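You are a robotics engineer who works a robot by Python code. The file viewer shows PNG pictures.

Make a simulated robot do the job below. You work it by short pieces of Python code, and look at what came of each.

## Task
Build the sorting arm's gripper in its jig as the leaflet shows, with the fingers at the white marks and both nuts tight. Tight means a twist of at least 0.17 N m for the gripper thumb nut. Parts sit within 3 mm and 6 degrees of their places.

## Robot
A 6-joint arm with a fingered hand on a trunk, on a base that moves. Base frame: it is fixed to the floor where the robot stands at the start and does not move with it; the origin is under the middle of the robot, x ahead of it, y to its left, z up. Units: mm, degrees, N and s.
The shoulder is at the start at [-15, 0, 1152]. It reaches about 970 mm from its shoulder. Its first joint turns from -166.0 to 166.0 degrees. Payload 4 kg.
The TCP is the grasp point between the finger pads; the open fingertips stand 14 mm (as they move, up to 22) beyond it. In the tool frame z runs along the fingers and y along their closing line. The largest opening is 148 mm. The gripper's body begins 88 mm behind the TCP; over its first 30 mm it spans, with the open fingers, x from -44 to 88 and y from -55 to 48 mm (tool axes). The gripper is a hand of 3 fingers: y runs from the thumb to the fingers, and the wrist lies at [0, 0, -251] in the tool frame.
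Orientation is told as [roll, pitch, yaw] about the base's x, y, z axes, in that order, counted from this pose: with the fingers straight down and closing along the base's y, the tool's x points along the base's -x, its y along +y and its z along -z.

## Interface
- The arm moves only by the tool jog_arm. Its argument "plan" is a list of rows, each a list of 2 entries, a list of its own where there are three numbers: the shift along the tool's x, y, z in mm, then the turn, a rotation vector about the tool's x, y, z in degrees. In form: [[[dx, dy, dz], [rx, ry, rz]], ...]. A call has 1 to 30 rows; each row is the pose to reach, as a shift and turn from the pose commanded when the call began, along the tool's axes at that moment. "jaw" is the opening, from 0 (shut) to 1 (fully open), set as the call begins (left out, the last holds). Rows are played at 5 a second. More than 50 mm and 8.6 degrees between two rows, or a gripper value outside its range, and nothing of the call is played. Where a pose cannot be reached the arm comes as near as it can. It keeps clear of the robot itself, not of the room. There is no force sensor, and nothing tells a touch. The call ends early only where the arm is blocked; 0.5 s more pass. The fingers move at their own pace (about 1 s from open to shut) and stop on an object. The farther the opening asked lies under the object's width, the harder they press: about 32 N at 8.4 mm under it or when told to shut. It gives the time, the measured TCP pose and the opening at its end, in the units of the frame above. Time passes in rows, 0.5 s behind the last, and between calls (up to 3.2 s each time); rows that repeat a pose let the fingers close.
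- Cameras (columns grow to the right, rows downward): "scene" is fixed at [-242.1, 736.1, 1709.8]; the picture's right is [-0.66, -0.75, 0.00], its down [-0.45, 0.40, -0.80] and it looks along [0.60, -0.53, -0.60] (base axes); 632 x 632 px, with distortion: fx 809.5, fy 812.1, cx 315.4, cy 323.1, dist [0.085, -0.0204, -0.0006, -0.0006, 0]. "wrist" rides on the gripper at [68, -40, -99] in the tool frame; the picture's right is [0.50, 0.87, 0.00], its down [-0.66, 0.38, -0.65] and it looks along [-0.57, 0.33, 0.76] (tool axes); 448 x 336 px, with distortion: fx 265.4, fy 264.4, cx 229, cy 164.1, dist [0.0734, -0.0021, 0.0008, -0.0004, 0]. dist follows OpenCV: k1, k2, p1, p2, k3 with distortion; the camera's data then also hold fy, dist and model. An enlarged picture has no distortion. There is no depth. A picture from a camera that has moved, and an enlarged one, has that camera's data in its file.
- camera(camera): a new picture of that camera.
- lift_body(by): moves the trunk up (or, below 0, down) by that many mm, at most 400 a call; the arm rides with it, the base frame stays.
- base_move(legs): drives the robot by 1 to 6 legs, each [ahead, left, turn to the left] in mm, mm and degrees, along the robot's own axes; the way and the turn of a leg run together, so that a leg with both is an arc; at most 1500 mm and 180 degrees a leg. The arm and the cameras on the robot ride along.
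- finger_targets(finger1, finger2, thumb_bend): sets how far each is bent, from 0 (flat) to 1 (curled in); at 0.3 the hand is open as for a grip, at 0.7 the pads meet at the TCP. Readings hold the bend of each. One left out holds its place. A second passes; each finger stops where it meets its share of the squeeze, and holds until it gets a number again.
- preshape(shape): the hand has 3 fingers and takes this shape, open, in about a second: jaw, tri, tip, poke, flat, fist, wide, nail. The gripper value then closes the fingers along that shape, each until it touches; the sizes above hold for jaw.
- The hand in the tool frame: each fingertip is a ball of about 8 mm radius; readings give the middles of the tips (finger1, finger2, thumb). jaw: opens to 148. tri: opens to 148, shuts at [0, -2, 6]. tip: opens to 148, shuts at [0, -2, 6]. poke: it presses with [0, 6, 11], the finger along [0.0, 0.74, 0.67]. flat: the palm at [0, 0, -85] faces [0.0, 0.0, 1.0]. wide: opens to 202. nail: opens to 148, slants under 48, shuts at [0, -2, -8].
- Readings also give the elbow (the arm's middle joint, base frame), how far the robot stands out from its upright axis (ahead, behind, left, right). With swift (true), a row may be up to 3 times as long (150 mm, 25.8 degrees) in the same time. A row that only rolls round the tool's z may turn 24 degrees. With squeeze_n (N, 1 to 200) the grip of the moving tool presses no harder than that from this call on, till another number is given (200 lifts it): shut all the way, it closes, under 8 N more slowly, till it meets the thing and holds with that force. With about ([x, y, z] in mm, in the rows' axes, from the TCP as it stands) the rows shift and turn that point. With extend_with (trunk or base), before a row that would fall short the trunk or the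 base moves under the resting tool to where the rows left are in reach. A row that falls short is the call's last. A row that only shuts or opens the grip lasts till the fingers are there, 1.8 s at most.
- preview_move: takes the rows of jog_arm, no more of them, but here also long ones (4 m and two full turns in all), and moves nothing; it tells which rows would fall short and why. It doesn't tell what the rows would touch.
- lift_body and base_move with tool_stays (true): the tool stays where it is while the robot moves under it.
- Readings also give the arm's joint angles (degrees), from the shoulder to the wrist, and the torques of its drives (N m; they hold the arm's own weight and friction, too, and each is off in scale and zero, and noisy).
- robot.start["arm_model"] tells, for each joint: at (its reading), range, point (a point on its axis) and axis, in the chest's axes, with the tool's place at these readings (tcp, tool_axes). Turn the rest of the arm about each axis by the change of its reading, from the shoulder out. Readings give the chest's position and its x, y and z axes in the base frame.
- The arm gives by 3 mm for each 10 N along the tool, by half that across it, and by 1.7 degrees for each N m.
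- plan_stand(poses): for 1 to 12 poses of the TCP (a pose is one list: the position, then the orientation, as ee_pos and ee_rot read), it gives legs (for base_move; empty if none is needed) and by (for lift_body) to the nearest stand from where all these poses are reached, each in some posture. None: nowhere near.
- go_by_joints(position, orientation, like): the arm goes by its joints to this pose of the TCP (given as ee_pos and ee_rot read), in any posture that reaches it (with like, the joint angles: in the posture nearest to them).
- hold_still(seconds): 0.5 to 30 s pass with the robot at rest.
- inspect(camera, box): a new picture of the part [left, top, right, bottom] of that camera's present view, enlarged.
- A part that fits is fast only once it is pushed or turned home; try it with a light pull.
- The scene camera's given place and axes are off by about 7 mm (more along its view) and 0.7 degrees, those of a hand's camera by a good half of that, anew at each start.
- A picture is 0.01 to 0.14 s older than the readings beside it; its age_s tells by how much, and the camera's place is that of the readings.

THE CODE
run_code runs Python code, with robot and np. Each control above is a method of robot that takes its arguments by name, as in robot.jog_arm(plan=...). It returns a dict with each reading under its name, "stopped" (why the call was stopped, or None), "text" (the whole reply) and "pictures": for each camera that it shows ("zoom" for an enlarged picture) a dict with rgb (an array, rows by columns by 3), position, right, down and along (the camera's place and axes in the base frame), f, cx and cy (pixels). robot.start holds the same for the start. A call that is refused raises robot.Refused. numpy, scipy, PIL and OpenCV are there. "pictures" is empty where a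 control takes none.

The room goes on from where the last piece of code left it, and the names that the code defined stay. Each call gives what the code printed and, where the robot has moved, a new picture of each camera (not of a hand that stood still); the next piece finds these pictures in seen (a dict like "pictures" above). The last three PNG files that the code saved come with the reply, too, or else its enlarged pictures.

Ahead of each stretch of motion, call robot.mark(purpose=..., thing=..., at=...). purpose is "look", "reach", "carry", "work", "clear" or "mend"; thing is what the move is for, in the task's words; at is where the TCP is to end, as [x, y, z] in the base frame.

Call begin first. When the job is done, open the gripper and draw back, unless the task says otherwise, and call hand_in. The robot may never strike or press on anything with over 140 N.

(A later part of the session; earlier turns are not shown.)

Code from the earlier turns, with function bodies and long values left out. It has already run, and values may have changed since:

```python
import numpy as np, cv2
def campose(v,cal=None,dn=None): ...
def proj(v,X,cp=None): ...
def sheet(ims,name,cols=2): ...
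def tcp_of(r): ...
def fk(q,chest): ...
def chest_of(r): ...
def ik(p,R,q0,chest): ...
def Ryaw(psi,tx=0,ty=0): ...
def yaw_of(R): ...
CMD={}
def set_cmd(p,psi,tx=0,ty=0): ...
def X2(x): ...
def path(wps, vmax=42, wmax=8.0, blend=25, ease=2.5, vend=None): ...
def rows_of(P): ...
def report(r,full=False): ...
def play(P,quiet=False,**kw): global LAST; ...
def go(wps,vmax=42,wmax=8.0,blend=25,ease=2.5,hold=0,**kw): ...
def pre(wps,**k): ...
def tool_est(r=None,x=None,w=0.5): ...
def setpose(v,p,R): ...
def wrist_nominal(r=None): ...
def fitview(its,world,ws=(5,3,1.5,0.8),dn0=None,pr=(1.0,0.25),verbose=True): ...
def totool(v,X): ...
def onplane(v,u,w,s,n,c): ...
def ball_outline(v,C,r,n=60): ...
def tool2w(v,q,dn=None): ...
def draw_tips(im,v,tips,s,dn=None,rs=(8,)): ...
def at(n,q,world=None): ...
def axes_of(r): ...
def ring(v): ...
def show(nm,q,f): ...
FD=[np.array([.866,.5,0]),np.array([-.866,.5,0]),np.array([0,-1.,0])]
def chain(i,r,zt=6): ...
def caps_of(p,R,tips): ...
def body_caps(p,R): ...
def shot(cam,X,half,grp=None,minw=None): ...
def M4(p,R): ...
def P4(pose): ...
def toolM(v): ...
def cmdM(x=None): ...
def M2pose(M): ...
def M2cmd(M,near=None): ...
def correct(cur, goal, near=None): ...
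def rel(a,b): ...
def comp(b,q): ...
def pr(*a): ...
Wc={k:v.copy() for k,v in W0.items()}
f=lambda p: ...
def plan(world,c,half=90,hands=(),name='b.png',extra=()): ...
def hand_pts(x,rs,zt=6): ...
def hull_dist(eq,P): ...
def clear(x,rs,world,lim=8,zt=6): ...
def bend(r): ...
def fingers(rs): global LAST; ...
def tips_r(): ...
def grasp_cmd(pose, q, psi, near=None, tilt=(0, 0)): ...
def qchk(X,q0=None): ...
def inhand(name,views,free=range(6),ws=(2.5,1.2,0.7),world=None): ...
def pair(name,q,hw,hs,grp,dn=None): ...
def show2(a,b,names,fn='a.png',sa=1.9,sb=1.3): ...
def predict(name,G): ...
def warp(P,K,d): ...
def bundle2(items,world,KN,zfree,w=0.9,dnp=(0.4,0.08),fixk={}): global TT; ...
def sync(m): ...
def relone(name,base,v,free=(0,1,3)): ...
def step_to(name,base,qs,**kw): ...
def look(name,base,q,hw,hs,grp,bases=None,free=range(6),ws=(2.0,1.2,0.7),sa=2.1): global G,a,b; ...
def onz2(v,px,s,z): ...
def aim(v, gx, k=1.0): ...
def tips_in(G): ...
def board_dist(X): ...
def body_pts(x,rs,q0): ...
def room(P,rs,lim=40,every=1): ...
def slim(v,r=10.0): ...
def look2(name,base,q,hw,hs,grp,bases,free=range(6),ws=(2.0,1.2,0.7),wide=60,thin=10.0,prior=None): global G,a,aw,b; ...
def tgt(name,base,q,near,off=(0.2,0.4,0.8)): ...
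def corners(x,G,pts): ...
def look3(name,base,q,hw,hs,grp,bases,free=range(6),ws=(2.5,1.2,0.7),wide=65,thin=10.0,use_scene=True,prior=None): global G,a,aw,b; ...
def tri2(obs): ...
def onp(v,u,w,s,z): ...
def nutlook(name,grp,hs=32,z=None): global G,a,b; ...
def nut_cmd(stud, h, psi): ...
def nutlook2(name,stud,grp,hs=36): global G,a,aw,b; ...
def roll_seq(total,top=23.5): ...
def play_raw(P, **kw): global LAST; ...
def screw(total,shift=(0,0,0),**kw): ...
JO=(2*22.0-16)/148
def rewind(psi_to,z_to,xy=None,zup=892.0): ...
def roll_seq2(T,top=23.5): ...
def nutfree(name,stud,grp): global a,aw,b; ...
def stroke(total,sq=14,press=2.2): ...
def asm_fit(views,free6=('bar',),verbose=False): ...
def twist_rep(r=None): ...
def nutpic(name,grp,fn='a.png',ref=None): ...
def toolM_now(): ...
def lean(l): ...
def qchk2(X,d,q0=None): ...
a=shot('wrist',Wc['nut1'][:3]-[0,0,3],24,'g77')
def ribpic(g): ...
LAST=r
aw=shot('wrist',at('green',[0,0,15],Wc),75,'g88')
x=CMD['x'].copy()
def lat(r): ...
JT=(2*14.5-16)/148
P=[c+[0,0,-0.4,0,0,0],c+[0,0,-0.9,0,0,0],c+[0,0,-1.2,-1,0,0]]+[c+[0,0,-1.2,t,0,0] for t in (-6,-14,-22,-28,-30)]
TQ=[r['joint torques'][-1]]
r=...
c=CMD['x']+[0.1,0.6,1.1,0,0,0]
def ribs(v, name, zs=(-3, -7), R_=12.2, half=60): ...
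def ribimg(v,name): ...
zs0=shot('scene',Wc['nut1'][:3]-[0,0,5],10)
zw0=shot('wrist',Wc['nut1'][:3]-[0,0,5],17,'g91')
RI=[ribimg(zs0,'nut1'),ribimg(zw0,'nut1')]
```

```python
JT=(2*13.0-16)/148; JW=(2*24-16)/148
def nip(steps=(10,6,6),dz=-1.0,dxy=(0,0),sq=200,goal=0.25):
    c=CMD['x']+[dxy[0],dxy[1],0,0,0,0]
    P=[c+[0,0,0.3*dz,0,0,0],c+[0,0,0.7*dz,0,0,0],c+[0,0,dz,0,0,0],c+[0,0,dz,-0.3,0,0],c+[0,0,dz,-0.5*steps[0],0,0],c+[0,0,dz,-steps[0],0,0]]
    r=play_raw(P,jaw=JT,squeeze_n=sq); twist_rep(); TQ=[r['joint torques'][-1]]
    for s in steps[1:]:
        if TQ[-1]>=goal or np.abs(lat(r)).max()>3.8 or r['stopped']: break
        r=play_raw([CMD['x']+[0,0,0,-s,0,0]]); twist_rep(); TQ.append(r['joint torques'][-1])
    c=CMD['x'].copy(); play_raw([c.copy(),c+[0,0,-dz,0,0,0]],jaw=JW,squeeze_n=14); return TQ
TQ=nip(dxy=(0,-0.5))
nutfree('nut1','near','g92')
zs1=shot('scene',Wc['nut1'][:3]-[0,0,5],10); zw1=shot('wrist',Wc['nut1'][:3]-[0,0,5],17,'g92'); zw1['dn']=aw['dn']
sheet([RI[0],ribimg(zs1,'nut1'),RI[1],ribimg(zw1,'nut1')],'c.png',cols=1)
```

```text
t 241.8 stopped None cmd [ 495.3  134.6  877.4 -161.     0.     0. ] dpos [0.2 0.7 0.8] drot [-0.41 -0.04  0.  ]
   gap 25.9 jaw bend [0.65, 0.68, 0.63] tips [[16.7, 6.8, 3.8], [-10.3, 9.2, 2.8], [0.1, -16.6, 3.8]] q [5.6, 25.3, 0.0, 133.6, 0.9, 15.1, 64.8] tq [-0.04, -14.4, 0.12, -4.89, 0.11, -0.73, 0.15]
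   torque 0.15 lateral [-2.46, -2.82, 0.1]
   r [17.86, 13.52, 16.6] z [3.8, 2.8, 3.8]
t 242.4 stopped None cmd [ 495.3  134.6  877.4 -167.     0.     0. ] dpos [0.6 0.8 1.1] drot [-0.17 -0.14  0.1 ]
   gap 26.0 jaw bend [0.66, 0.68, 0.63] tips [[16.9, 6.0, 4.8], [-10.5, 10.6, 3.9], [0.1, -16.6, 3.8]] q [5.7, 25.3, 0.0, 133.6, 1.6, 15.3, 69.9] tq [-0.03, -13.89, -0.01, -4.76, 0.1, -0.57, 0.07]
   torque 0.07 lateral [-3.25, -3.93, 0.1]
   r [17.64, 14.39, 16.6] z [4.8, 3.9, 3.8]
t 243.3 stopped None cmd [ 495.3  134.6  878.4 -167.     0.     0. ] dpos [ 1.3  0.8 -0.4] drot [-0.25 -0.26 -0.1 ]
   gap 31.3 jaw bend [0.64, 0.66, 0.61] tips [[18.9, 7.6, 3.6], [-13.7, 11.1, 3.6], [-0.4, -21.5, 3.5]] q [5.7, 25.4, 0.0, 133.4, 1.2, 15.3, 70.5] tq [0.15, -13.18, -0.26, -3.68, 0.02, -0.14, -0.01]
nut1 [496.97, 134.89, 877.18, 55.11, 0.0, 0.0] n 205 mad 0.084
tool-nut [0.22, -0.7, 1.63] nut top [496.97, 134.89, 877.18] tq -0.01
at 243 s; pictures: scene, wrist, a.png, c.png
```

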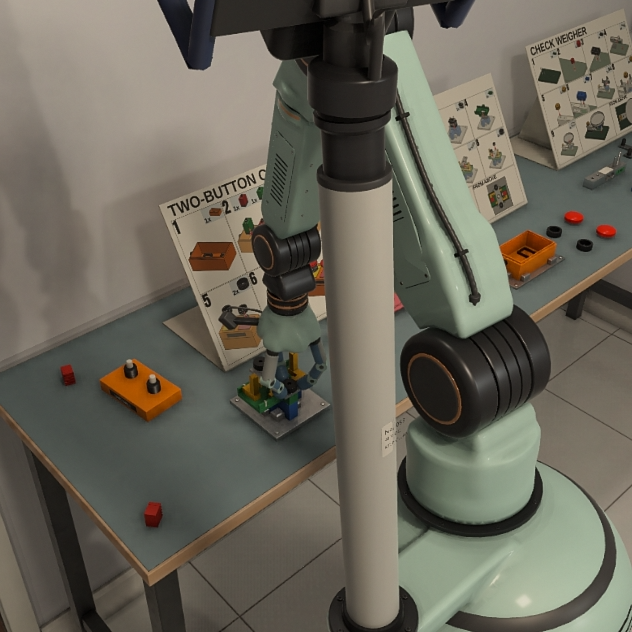

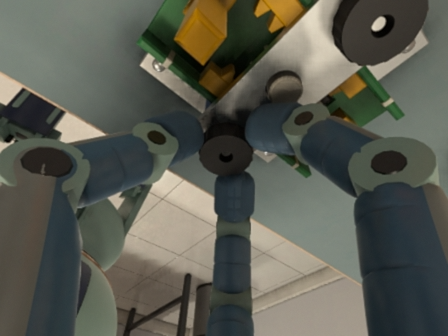

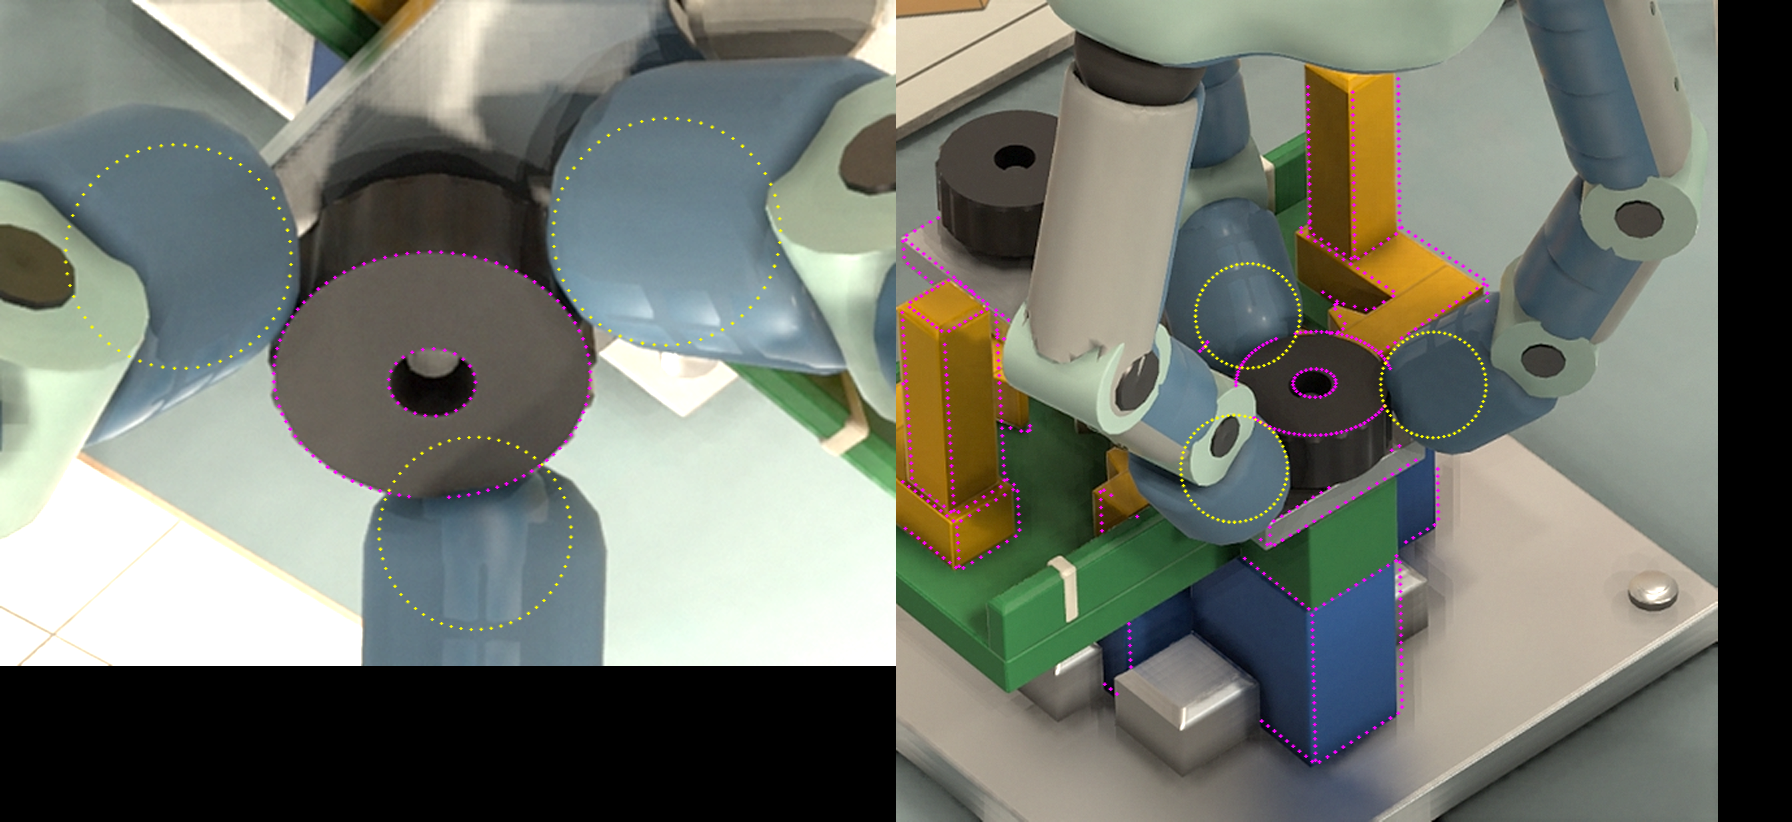

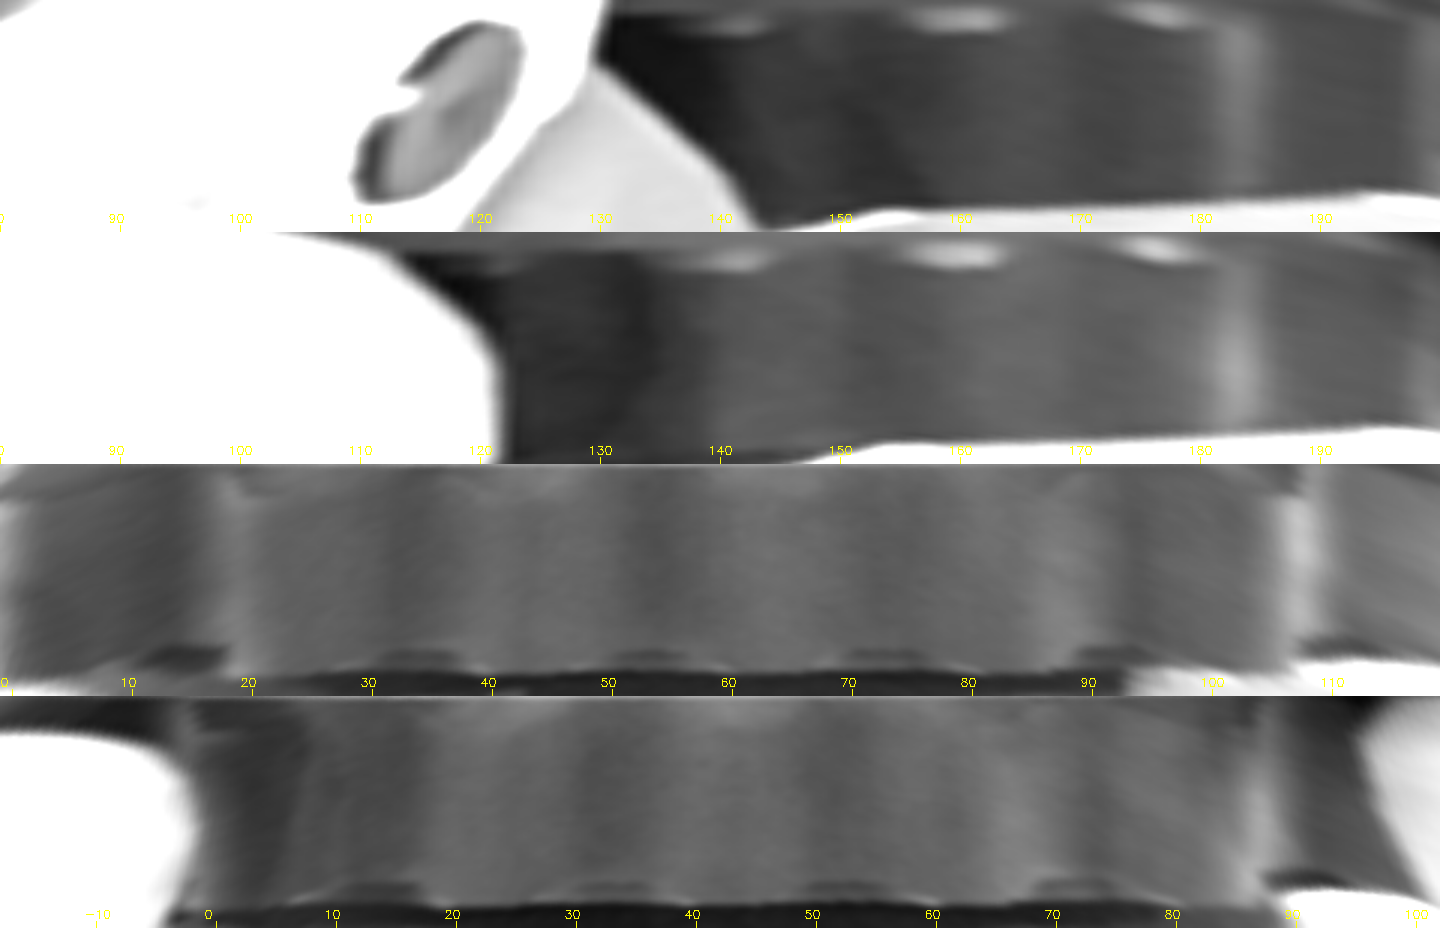

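```python
c=CMD['x']+[-0.3,0.4,0.6,0,0,0]
r=play_raw([c+[0,0,0,t,0,0] for t in (0.5,4,10,14)],jaw=(2*25-16)/148); twist_rep()
if np.abs(lat(r)).max()<1.8:
    TQ=nip(steps=(4,2.5,2.5),goal=0.23)
    nutfree('nut1','near','g93')
    zs2=shot('scene',Wc['nut1'][:3]-[0,0,5],10)
    sheet([RI[0],ribimg(zs2,'nut1')],'c.png',cols=1)
```

```text
t 244.6 stopped None cmd [ 495.  135.  879. -153.    0.    0.] dpos [ 1.5 -0.3  1.4] drot [-0.13 -0.18 -0.4 ]
   gap 33.0 jaw bend [0.63, 0.66, 0.62] tips [[20.5, 7.7, 5.0], [-14.1, 11.8, 2.9], [-0.4, -21.5, 3.5]] q [5.7, 25.1, 0.0, 133.7, 1.3, 15.2, 56.7] tq [0.07, -13.45, -0.29, -3.37, 0.11, -0.01, -0.01]
   torque -0.01 lateral [-3.58, -3.17, -0.4]
   r [21.6, 18.11, 21.5] z [5.0, 2.9, 3.5]
at 245 s; pictures: scene, wrist
```

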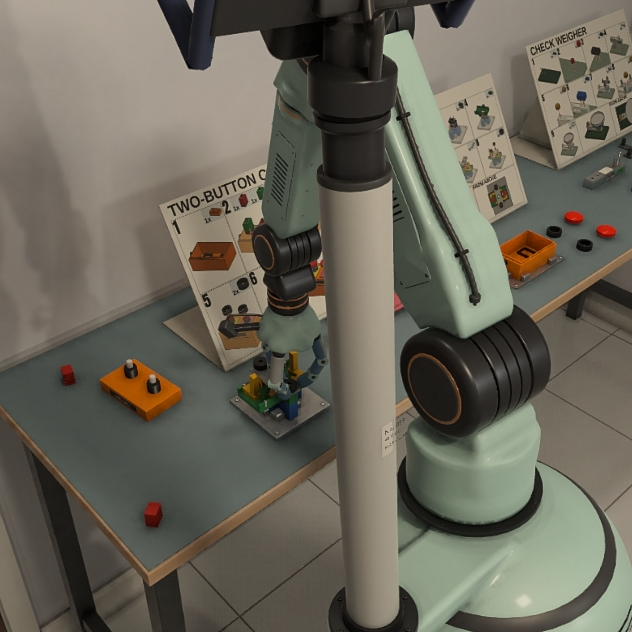

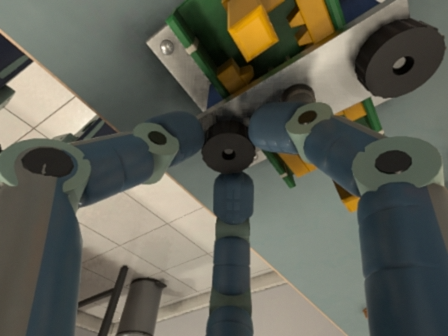

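```python
c=CMD['x'].copy()
r=play_raw([c.copy(),c.copy()],jaw=(2*29-16)/148); twist_rep()
JW=(2*29-16)/148
if np.abs(lat(r)).max()<1.8:
    nutfree('nut1','near','g93')
    e=toolM(a)[:3,3]-Wc['nut1'][:3]; 
    c=CMD['x']+np.r_[np.clip(-0.6*e[:2],-0.6,0.6),0,0,0,0]
    P=[c+[0,0,z,0,0,0] for z in (0,-0.3,-0.7,-1.0)]+[c+[0,0,-1,-2,0,0],c+[0,0,-1,-4,0,0]]
    r=play_raw(P,jaw=0.0,squeeze_n=26); twist_rep(); TQ=[r['joint torques'][-1]]
    for s in (3,3):
        if TQ[-1]>=0.23 or np.abs(lat(r)).max()>3.5 or r['stopped']: break
        r=play_raw([CMD['x']+[0,0,0,-s,0,0]]); twist_rep(); TQ.append(r['joint torques'][-1])
    c=CMD['x'].copy(); play_raw([c.copy(),c+[0,0,1,0,0,0]],jaw=JW,squeeze_n=14); twist_rep()
    nutfree('nut1','near','g94')
    zs2=shot('scene',Wc['nut1'][:3]-[0,0,5],10)
    sheet([RI[0],ribimg(zs2,'nut1')],'c.png',cols=1)
```

```text
t 245.5 stopped None cmd [ 495.  135.  879. -153.    0.    0.] dpos [ 1.6 -0.2  1.4] drot [-0.13 -0.18 -0.5 ]
   gap 42.1 jaw bend [0.59, 0.59, 0.58] tips [[24.7, 14.9, 5.5], [-25.1, 14.5, 5.8], [-0.1, -28.6, 6.8]] q [5.7, 25.1, 0.0, 133.7, 1.3, 15.3, 56.8] tq [0.25, -13.36, -0.11, -3.07, 0.06, 0.07, -0.02]
   torque -0.02 lateral [0.55, -0.01, -0.1]
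   r [28.84, 28.99, 28.6] z [5.5, 5.8, 6.8]
nut1 [497.15, 134.76, 876.85, 55.11, 0.0, 0.0] n 202 mad 0.125
tool-nut [-0.91, -0.57, 2.38] nut top [497.15, 134.76, 876.85] tq -0.02
t 248.2 stopped None cmd [ 495.55  135.34  878.   -157.      0.      0.  ] dpos [-0.85 -0.04  2.  ] drot [-0.05 -0.13 -0.  ]
   gap 21.0 jaw bend [0.65, 0.66, 0.65] tips [[15.9, 9.4, 4.5], [-13.7, 9.0, 5.1], [0.6, -16.0, 5.6]] q [5.6, 25.3, 0.0, 133.5, 1.7, 15.4, 59.9] tq [0.15, -14.02, -0.09, -5.08, 0.21, -0.92, 0.04]
   torque 0.04 lateral [0.19, -0.94, 0.6]
   r [18.47, 16.36, 16.0] z [4.5, 5.1, 5.6]
t 248.7 stopped None cmd [ 495.55  135.34  878.   -160.      0.      0.  ] dpos [-0.85 -0.24  2.2 ] drot [-0.19 -0.07  0.2 ]
   gap 21.0 jaw bend [0.65, 0.66, 0.65] tips [[15.9, 8.2, 5.0], [-13.3, 10.3, 5.1], [0.6, -16.0, 5.6]] q [5.8, 25.3, 0.0, 133.5, 2.0, 15.5, 62.3] tq [0.48, -13.61, 0.02, -4.94, 0.15, -0.75, 0.13]
   torque 0.13 lateral [-0.85, -2.27, 0.6]
   r [17.87, 16.67, 16.0] z [5.0, 5.1, 5.6]
t 249.3 stopped None cmd [ 495.55  135.34  878.   -163.      0.      0.  ] dpos [-0.55 -0.14  2.3 ] drot [ 0.  0. -0.]
   gap 21.1 jaw bend [0.65, 0.66, 0.65] tips [[15.9, 8.2, 5.0], [-13.3, 10.3, 5.1], [0.6, -16.0, 5.6]] q [5.8, 25.3, 0.0, 133.4, 2.4, 15.6, 65.2] tq [0.6, -13.42, -0.04, -4.86, 0.13, -0.45, 0.05]
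   torque 0.05 lateral [-0.85, -2.27, 0.6]
   r [17.87, 16.67, 16.0] z [5.0, 5.1, 5.6]
t 250.7 stopped None cmd [ 495.55  135.34  879.   -163.      0.      0.  ] dpos [0.85 0.36 1.  ] drot [ 0.03 -0.1  -0.1 ]
   gap 41.7 jaw bend [0.59, 0.58, 0.58] tips [[23.3, 14.3, 6.3], [-25.6, 14.8, 6.2], [0.0, -29.3, 5.5]] q [5.8, 25.2, 0.0, 133.5, 2.2, 15.6, 65.4] tq [-0.05, -13.66, -0.07, -3.26, 0.04, -0.02, 0.04]
   torque 0.04 lateral [0.73, -0.02, 0.0]
   r [27.33, 29.57, 29.3] z [6.3, 6.2, 5.5]
nut1 [496.98, 134.88, 877.16, 55.11, 0.0, 0.0] n 221 mad 0.11
tool-nut [-0.11, 0.25, 2.63] nut top [496.98, 134.88, 877.16] tq 0.04
at 251 s; pictures: scene, wrist, a.png, c.png
```

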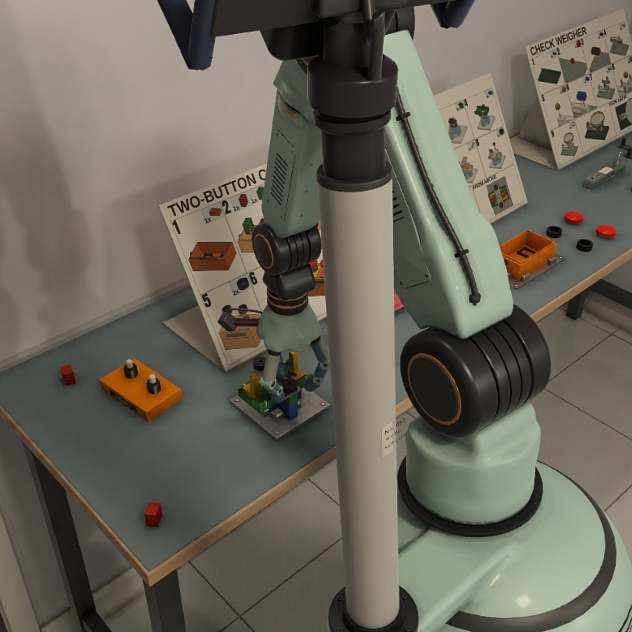

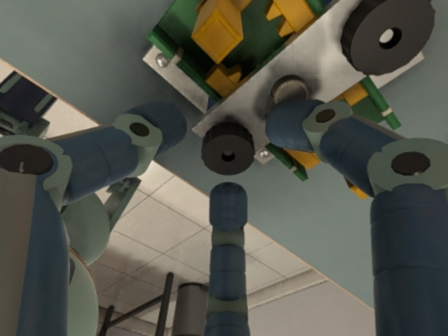

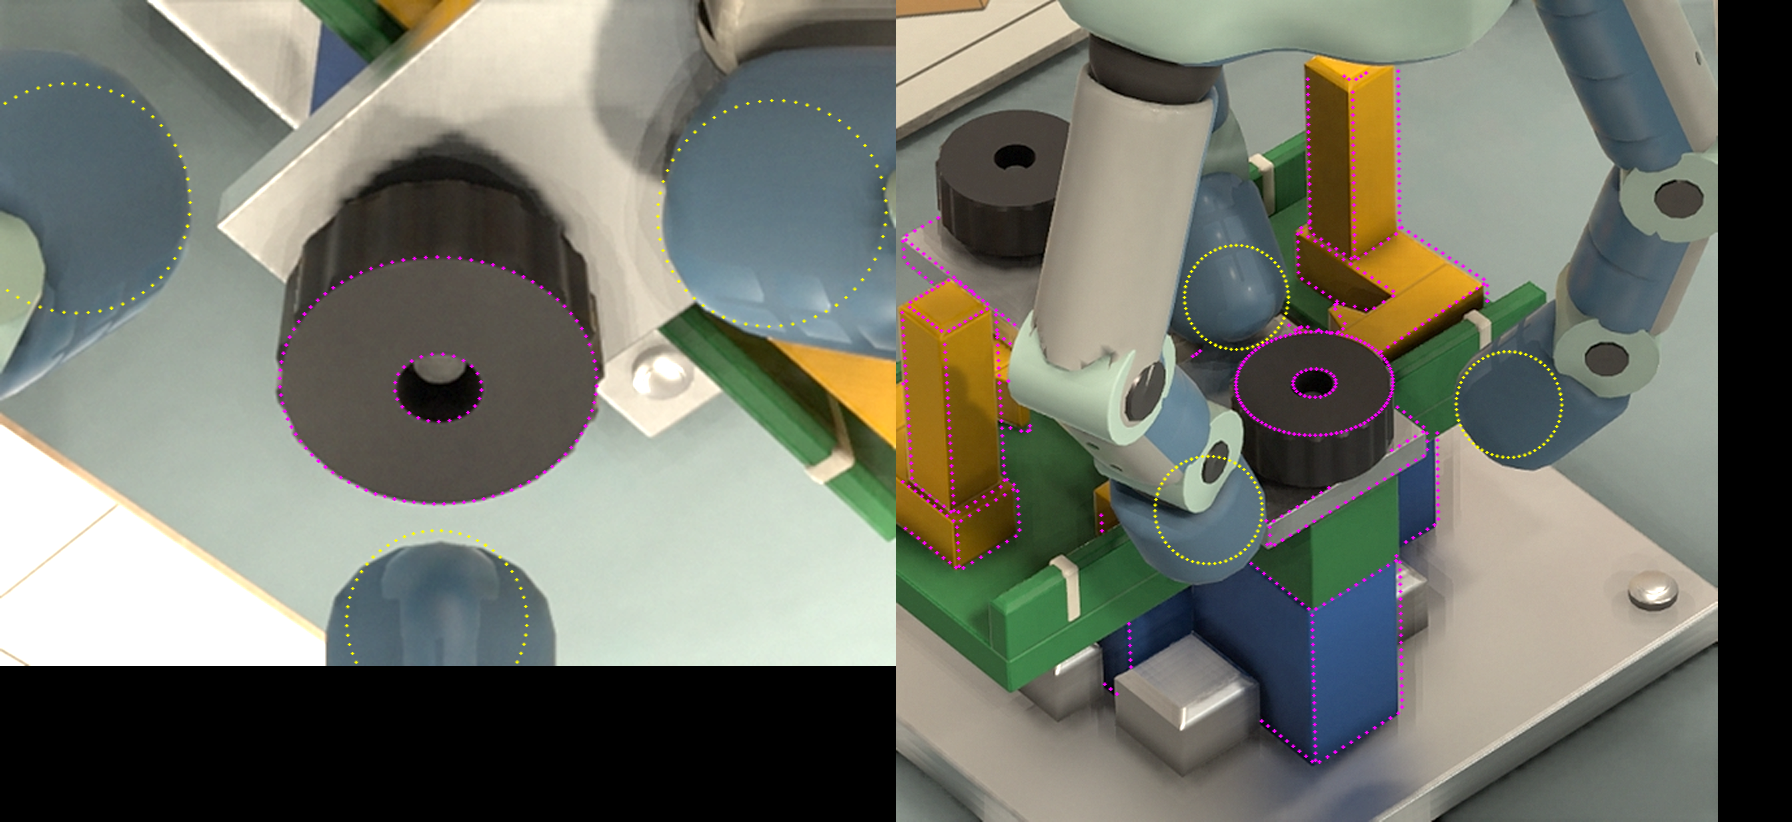

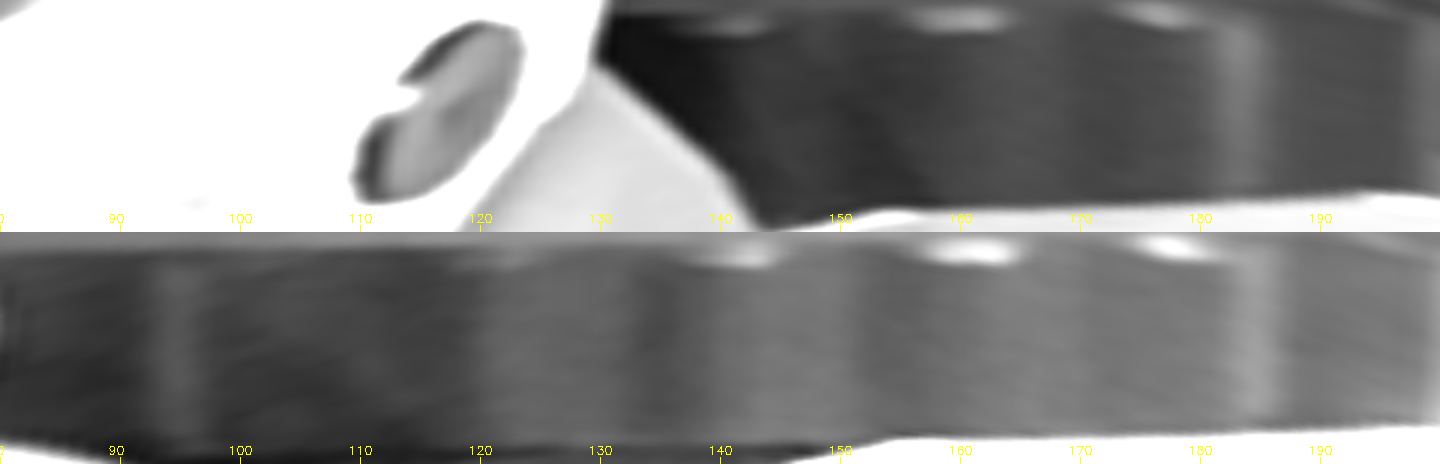

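```python
c=CMD['x']+[0.1,-0.2,-0.6,0,0,0]
play_raw([c+[0,0,0,t,0,0] for t in (6,20,32,38)],jaw=(2*23-16)/148,squeeze_n=200); twist_rep()
fingers([13.5,13.5,15]); twist_rep()
r=LAST; TQ=[]
for s in (8,8,8,8,8,8):
    c=CMD['x'].copy(); r=play_raw([c+[0,0,-0.15,-s/2,0,0],c+[0,0,-0.15,-s,0,0]]); twist_rep(); TQ.append(r['joint torques'][-1])
    if TQ[-1]>=0.27 or (len(TQ)>1 and TQ[-1]+TQ[-2]>=0.48) or np.abs(lat(r)).max()>6 or r['stopped'] or r['ee_pos'][2]-CMD['x'][2]>4: break
c=CMD['x'].copy(); play_raw([c.copy(),c+[0,0,1,0,0,0]],jaw=(2*27-16)/148,squeeze_n=14); twist_rep()
nutfree('nut1','near','g95')
zs2=shot('scene',Wc['nut1'][:3]-[0,0,5],10); zw2=shot('wrist',Wc['nut1'][:3]-[0,0,5],17,'g95'); zw2['dn']=aw['dn']
sheet([RI[0],ribimg(zs2,'nut1'),RI[1],ribimg(zw2,'nut1')],'c.png',cols=1)
```

```text
t 251.9 stopped None cmd [ 495.65  135.14  878.4  -125.      0.      0.  ] dpos [0.15 0.56 0.8 ] drot [-0.36  0.01  0.1 ]
   gap 28.6 jaw bend [0.62, 0.62, 0.62] tips [[19.6, 12.4, 6.1], [-20.2, 11.6, 5.6], [-0.2, -22.6, 6.0]] q [5.5, 25.3, 0.0, 133.5, 0.8, 15.4, 28.8] tq [0.15, -13.15, 0.03, -3.13, 0.06, 0.13, 0.01]
   torque 0.01 lateral [0.94, 0.05, -0.2]
   r [23.17, 23.29, 22.6] z [6.1, 5.6, 6.0]
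t 253.2 stopped None cmd [ 495.65  135.14  878.4  -125.      0.      0.  ] dpos [ 0.75 -0.44 -0.4 ] drot [-0.36  0.01 -0.1 ]
   gap 9.9 fingers bend [0.67, 0.67, 0.65] tips [[11.8, 6.7, 4.4], [-11.9, 8.3, 4.8], [0.0, -15.4, 5.8]] q [5.5, 25.4, 0.0, 133.4, 0.8, 15.3, 29.0] tq [0.26, -13.31, -0.3, -2.84, 0.12, 0.47, -0.07]
   r [13.57, 14.46, 15.4] z [4.4, 4.8, 5.8]
   torque -0.07 lateral [-0.1, -1.24, 0.0]
   r [13.57, 14.46, 15.4] z [4.4, 4.8, 5.8]
t 254.0 stopped None cmd [ 495.65  135.14  878.25 -133.      0.      0.  ] dpos [ 1.25 -0.74  0.15] drot [-0.15  0.14  0.2 ]
   gap 9.8 fingers bend [0.68, 0.68, 0.66] tips [[12.7, 3.8, 5.2], [-10.6, 6.6, 6.2], [0.1, -17.6, 7.4]] q [5.6, 25.5, 0.0, 133.1, 0.9, 15.8, 36.7] tq [-0.13, -13.05, -0.14, -3.36, 0.2, 0.25, 0.0]
   torque 0.0 lateral [-3.06, -0.42, 0.1]
   r [12.9, 12.48, 17.6] z [5.2, 6.2, 7.4]
t 254.8 stopped None cmd [ 495.65  135.14  878.1  -141.      0.      0.  ] dpos [ 1.35 -0.44  1.1 ] drot [-0.5  -0.02 -0.3 ]
   gap 9.8 fingers bend [0.68, 0.68, 0.66] tips [[13.9, 4.8, 5.8], [-9.4, 7.2, 4.9], [0.1, -17.6, 7.4]] q [5.5, 25.4, 0.0, 133.3, 0.0, 15.5, 45.9] tq [-0.59, -12.33, 0.0, -2.38, 0.18, 0.35, -0.05]
   torque -0.05 lateral [-2.79, -1.54, 0.1]
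   r [14.44, 11.74, 17.6] z [5.8, 4.9, 7.4]
t 255.5 stopped None cmd [ 495.65  135.14  877.95 -149.      0.      0.  ] dpos [-0.15 -0.24  1.35] drot [-0.63  0.08  0.1 ]
   gap 9.8 fingers bend [0.68, 0.69, 0.66] tips [[13.4, 3.2, 4.9], [-7.7, 8.4, 4.2], [0.2, -17.9, 7.1]] q [5.4, 25.3, 0.0, 133.3, -0.2, 15.6, 53.8] tq [0.24, -13.12, 0.0, -3.35, 0.33, 0.21, 0.09]
   torque 0.09 lateral [-3.93, -3.42, 0.2]
   r [13.2, 10.87, 17.9] z [4.9, 4.2, 7.1]
t 256.3 stopped None cmd [ 495.65  135.14  877.8  -157.      0.      0.  ] dpos [-0.55 -0.04  1.5 ] drot [-0.24 -0.21 -0.  ]
   gap 13.1 fingers bend [0.67, 0.7, 0.66] tips [[13.0, 7.1, 5.1], [-8.4, 2.6, 4.2], [0.2, -17.9, 7.1]] q [5.7, 25.1, 0.0, 133.6, 1.2, 15.4, 60.4] tq [-0.75, -12.15, 0.09, -4.07, 0.12, -0.3, 0.03]
   torque 0.03 lateral [-0.35, 1.95, 0.2]
   r [14.81, 8.57, 17.9] z [5.1, 4.2, 7.1]
t 257.2 stopped None cmd [ 495.65  135.14  877.65 -165.      0.      0.  ] dpos [-1.05  1.46  1.35] drot [-0.24 -0.27 -0.1 ]
   gap 10.0 fingers bend [0.67, 0.66, 0.66] tips [[12.9, 4.8, 4.8], [-13.0, 7.0, 7.2], [0.1, -15.7, 7.0]] q [5.6, 25.2, 0.0, 133.5, 1.2, 15.3, 68.5] tq [0.16, -12.93, 0.07, -2.96, 0.03, 0.38, 0.0]
   torque 0.0 lateral [-2.29, 0.44, 0.1]
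   r [13.57, 14.76, 15.7] z [4.8, 7.2, 7.0]
t 258.2 stopped None cmd [ 495.65  135.14  877.5  -173.      0.      0.  ] dpos [-1.35  1.26  1.4 ] drot [-0.3  -0.04 -0.3 ]
   gap 13.0 fingers bend [0.65, 0.67, 0.66] tips [[13.3, 8.8, 6.8], [-12.6, 5.7, 6.0], [-0.1, -15.8, 5.5]] q [5.6, 25.3, 0.0, 133.4, 1.1, 15.6, 76.9] tq [-0.46, -11.98, -0.19, -3.87, 0.16, -0.75, -0.05]
   torque -0.05 lateral [0.97, 1.36, -0.1]
   r [15.92, 13.76, 15.8] z [6.8, 6.0, 5.5]
t 259.7 stopped None cmd [ 495.65  135.14  878.5  -173.      0.      0.  ] dpos [-0.95  1.66  0.8 ] drot [-0.4  -0.05 -0.2 ]
   gap 39.2 jaw bend [0.6, 0.6, 0.59] tips [[24.3, 13.1, 6.1], [-24.3, 12.9, 6.0], [0.2, -27.0, 5.6]] q [5.6, 25.2, 0.0, 133.4, 1.1, 15.5, 76.8] tq [0.34, -13.48, -0.09, -3.01, 0.05, 0.12, 0.0]
   torque 0.0 lateral [-0.81, 0.98, 0.2]
   r [27.59, 27.49, 27.0] z [6.1, 6.0, 5.6]
nut1 [497.1, 134.73, 877.36, 55.11, 0.0, 0.0] n 228 mad 0.178
tool-nut [-0.38, -0.32, 1.55] nut top [497.1, 134.73, 877.36] tq 0.0
at 260 s; pictures: scene, wrist, a.png, c.png
```

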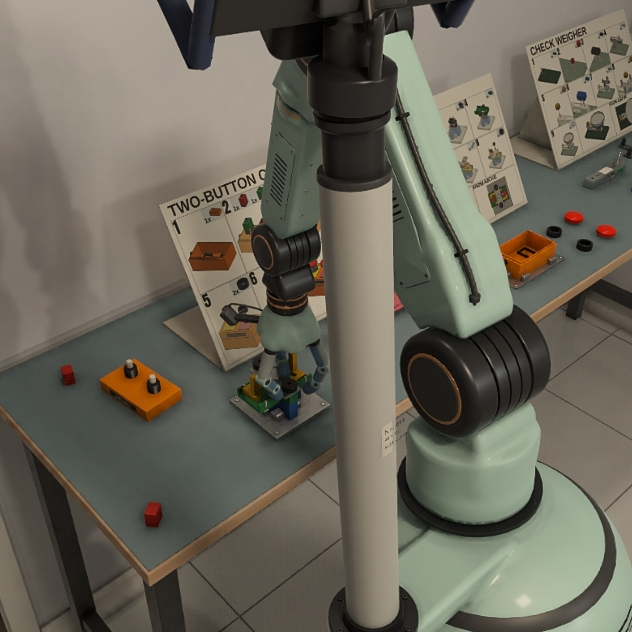

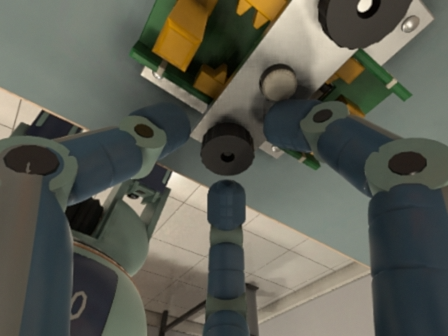

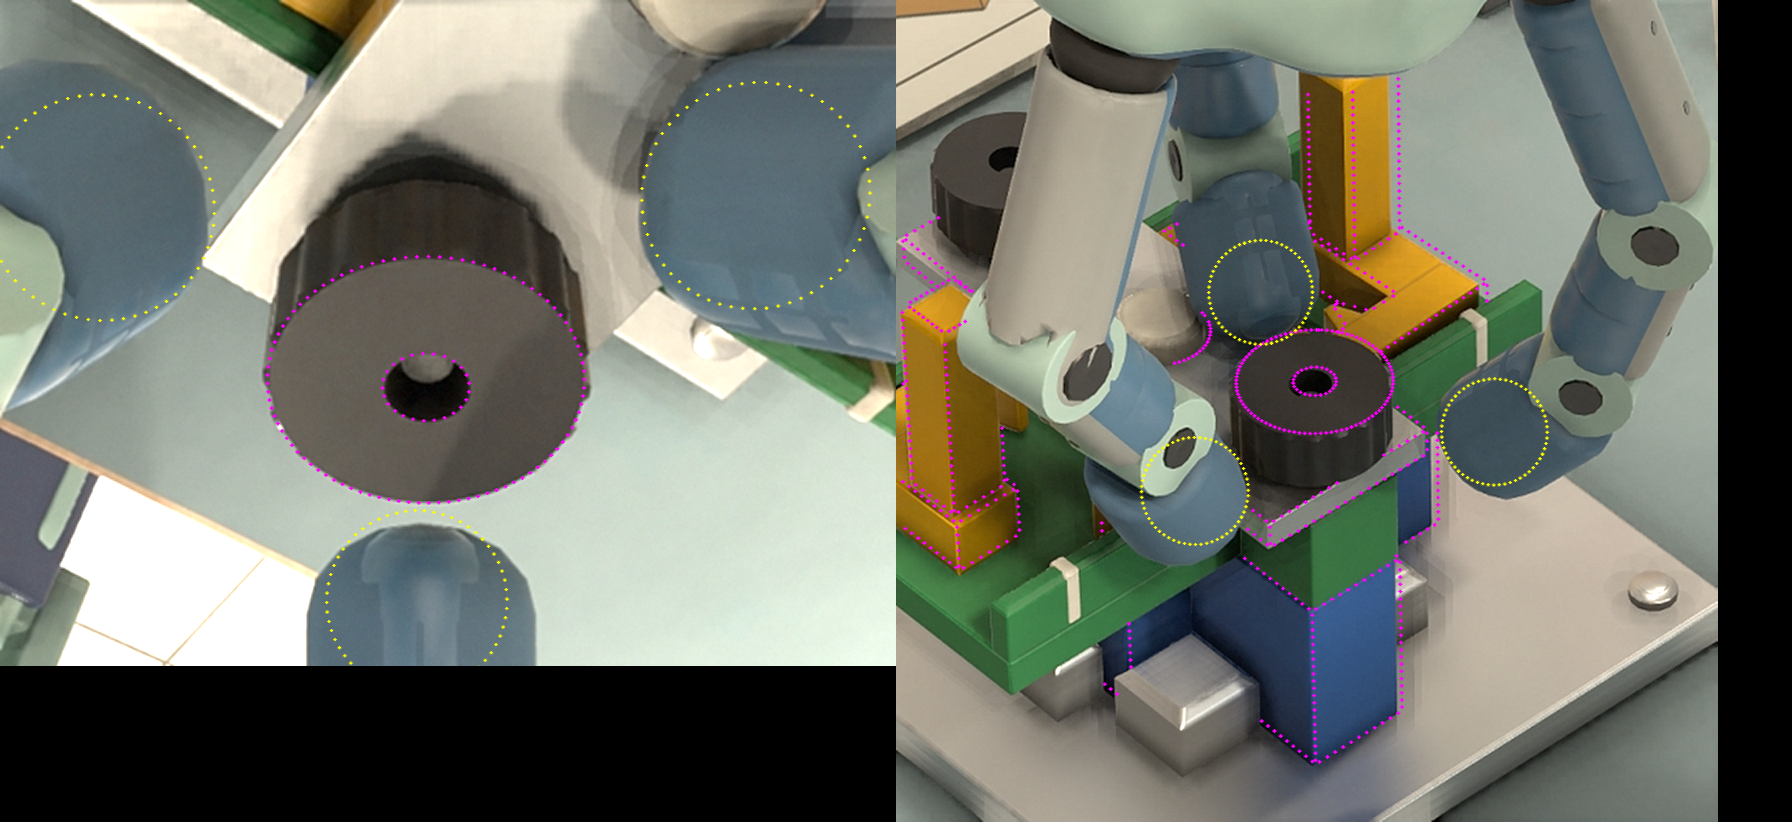

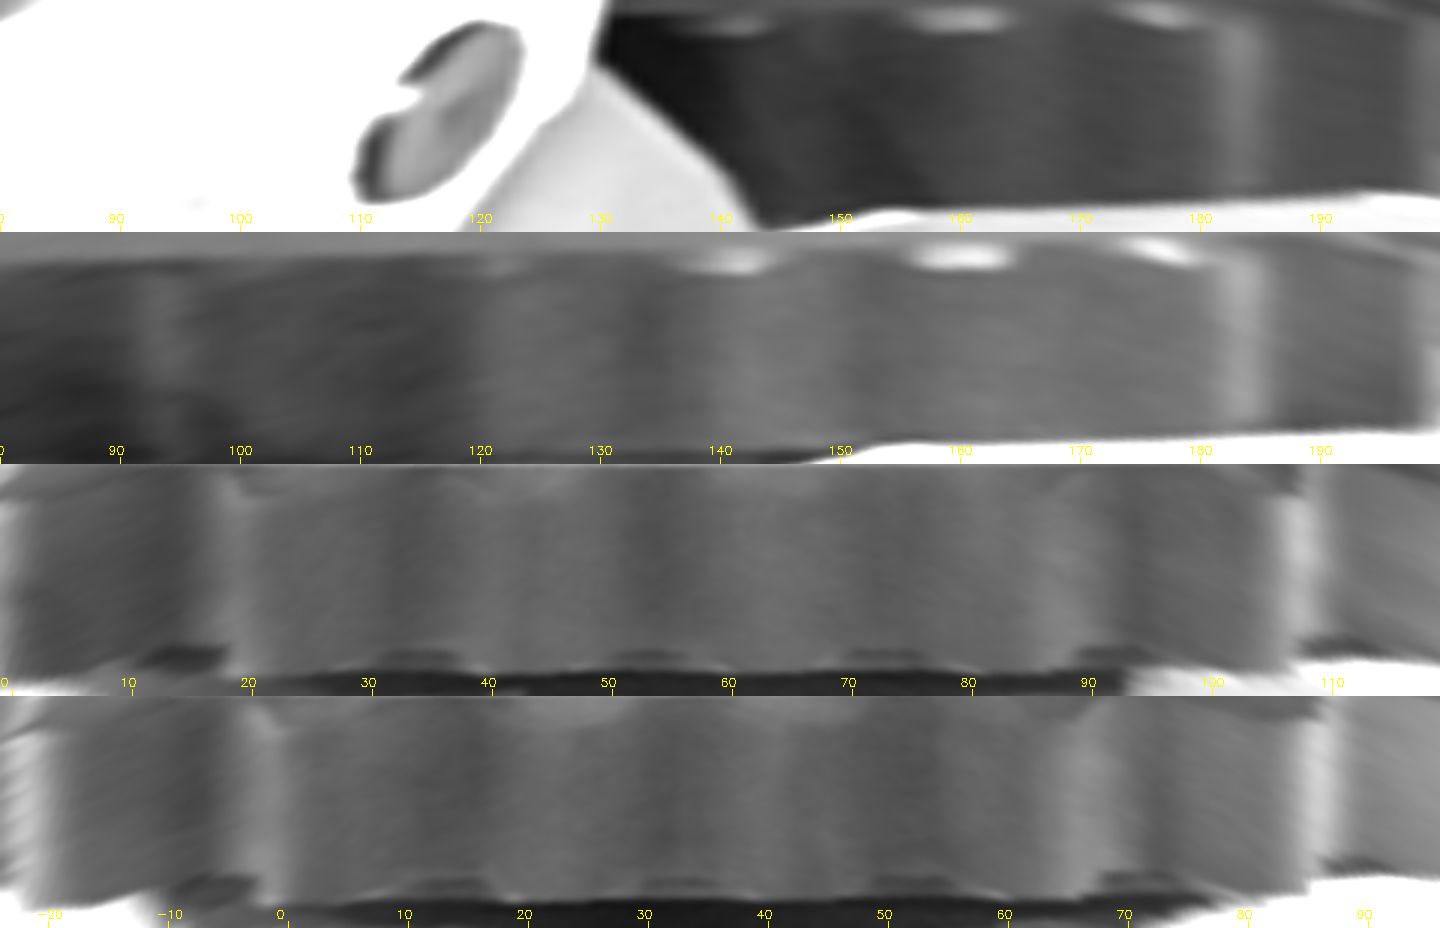

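```python
for k in ['src','src2','src3','src4','src5','src6','src7']:
    if k in globals():
        print('#####',k,len(globals()[k]))
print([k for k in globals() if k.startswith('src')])
import re
allsrc='\n'.join(globals()[k] for k in globals() if k.startswith('src') and isinstance(globals()[k],str))
def showdef(n):
    m=list(re.finditer(r'^def '+n+r'\(.*?(?=^\S)',allsrc+'\nX',re.S|re.M))
    print(m[-1].group(0) if m else n+' not found')
for n in ['go','path','play','pre','report','fingers','tips_r','grasp_cmd','clear','qchk','comp','rel','correct','toolM','tool_est','shot']: showdef(n)
```

```text
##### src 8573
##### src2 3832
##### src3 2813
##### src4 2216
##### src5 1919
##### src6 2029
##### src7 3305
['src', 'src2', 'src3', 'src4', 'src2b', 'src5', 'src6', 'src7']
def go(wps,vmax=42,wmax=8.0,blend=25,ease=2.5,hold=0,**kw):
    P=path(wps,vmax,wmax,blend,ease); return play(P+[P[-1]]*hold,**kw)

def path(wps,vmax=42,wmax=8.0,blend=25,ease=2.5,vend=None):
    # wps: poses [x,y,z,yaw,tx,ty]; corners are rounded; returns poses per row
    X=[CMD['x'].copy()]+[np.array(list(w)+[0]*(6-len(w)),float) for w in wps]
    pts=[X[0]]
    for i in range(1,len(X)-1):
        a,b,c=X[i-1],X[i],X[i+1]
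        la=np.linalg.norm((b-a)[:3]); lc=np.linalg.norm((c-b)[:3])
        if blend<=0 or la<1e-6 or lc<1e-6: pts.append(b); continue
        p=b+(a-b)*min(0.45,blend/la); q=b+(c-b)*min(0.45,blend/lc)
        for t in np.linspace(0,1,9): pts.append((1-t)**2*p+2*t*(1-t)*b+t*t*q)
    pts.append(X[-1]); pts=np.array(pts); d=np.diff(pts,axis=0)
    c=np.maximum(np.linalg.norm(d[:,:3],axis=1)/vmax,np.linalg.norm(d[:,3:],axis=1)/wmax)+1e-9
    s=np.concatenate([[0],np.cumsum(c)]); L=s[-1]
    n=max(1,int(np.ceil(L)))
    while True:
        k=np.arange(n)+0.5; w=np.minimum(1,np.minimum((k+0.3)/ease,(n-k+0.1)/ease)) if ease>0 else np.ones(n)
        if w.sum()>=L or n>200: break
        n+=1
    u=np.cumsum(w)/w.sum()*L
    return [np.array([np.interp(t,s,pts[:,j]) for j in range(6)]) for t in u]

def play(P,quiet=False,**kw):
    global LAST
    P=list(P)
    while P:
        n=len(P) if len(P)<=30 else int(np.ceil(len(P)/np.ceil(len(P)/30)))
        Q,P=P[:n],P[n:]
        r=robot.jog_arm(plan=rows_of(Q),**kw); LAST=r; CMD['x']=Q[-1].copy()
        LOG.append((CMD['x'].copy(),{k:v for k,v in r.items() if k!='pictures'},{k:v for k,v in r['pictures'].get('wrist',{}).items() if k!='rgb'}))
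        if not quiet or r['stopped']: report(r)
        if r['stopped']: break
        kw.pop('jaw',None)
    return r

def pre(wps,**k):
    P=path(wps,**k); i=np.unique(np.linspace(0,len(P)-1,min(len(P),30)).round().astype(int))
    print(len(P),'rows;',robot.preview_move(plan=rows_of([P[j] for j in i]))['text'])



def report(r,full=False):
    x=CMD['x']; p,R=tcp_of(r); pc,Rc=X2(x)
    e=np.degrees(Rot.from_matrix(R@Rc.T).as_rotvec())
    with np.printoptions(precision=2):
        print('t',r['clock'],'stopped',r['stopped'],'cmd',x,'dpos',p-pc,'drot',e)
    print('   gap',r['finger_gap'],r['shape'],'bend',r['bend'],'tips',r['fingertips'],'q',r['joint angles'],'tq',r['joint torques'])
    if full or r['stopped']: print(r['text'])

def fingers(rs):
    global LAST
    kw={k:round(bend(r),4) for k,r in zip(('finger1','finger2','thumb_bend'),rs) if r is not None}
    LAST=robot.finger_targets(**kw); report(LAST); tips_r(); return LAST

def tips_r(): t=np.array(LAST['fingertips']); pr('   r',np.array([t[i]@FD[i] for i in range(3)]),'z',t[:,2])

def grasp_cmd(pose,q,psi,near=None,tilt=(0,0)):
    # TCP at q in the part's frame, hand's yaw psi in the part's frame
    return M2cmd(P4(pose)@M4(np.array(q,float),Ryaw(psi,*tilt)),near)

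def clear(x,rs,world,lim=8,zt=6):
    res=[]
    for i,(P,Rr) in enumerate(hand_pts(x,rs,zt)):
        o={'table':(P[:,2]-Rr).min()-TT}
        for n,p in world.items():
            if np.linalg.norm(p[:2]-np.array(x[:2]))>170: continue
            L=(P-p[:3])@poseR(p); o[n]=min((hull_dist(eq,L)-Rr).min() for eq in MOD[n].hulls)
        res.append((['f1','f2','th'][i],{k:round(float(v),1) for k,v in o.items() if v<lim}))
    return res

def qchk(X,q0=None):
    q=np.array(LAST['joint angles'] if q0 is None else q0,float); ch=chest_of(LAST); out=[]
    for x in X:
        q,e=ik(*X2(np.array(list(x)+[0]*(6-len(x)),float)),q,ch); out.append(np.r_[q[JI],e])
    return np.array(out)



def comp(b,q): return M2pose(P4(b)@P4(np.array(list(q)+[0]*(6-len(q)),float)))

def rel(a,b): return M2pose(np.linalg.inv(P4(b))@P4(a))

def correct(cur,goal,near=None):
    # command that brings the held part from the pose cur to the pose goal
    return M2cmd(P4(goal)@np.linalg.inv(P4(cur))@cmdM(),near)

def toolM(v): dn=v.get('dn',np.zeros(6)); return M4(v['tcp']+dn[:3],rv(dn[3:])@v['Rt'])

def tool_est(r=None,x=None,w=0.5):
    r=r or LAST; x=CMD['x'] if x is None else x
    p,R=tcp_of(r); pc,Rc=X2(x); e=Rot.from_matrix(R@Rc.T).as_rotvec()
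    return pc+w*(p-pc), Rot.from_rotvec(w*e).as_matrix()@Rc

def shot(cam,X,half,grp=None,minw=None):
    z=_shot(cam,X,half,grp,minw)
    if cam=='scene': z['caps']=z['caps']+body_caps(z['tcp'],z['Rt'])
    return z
at 260 s; pictures: none, as the robot has not moved
```

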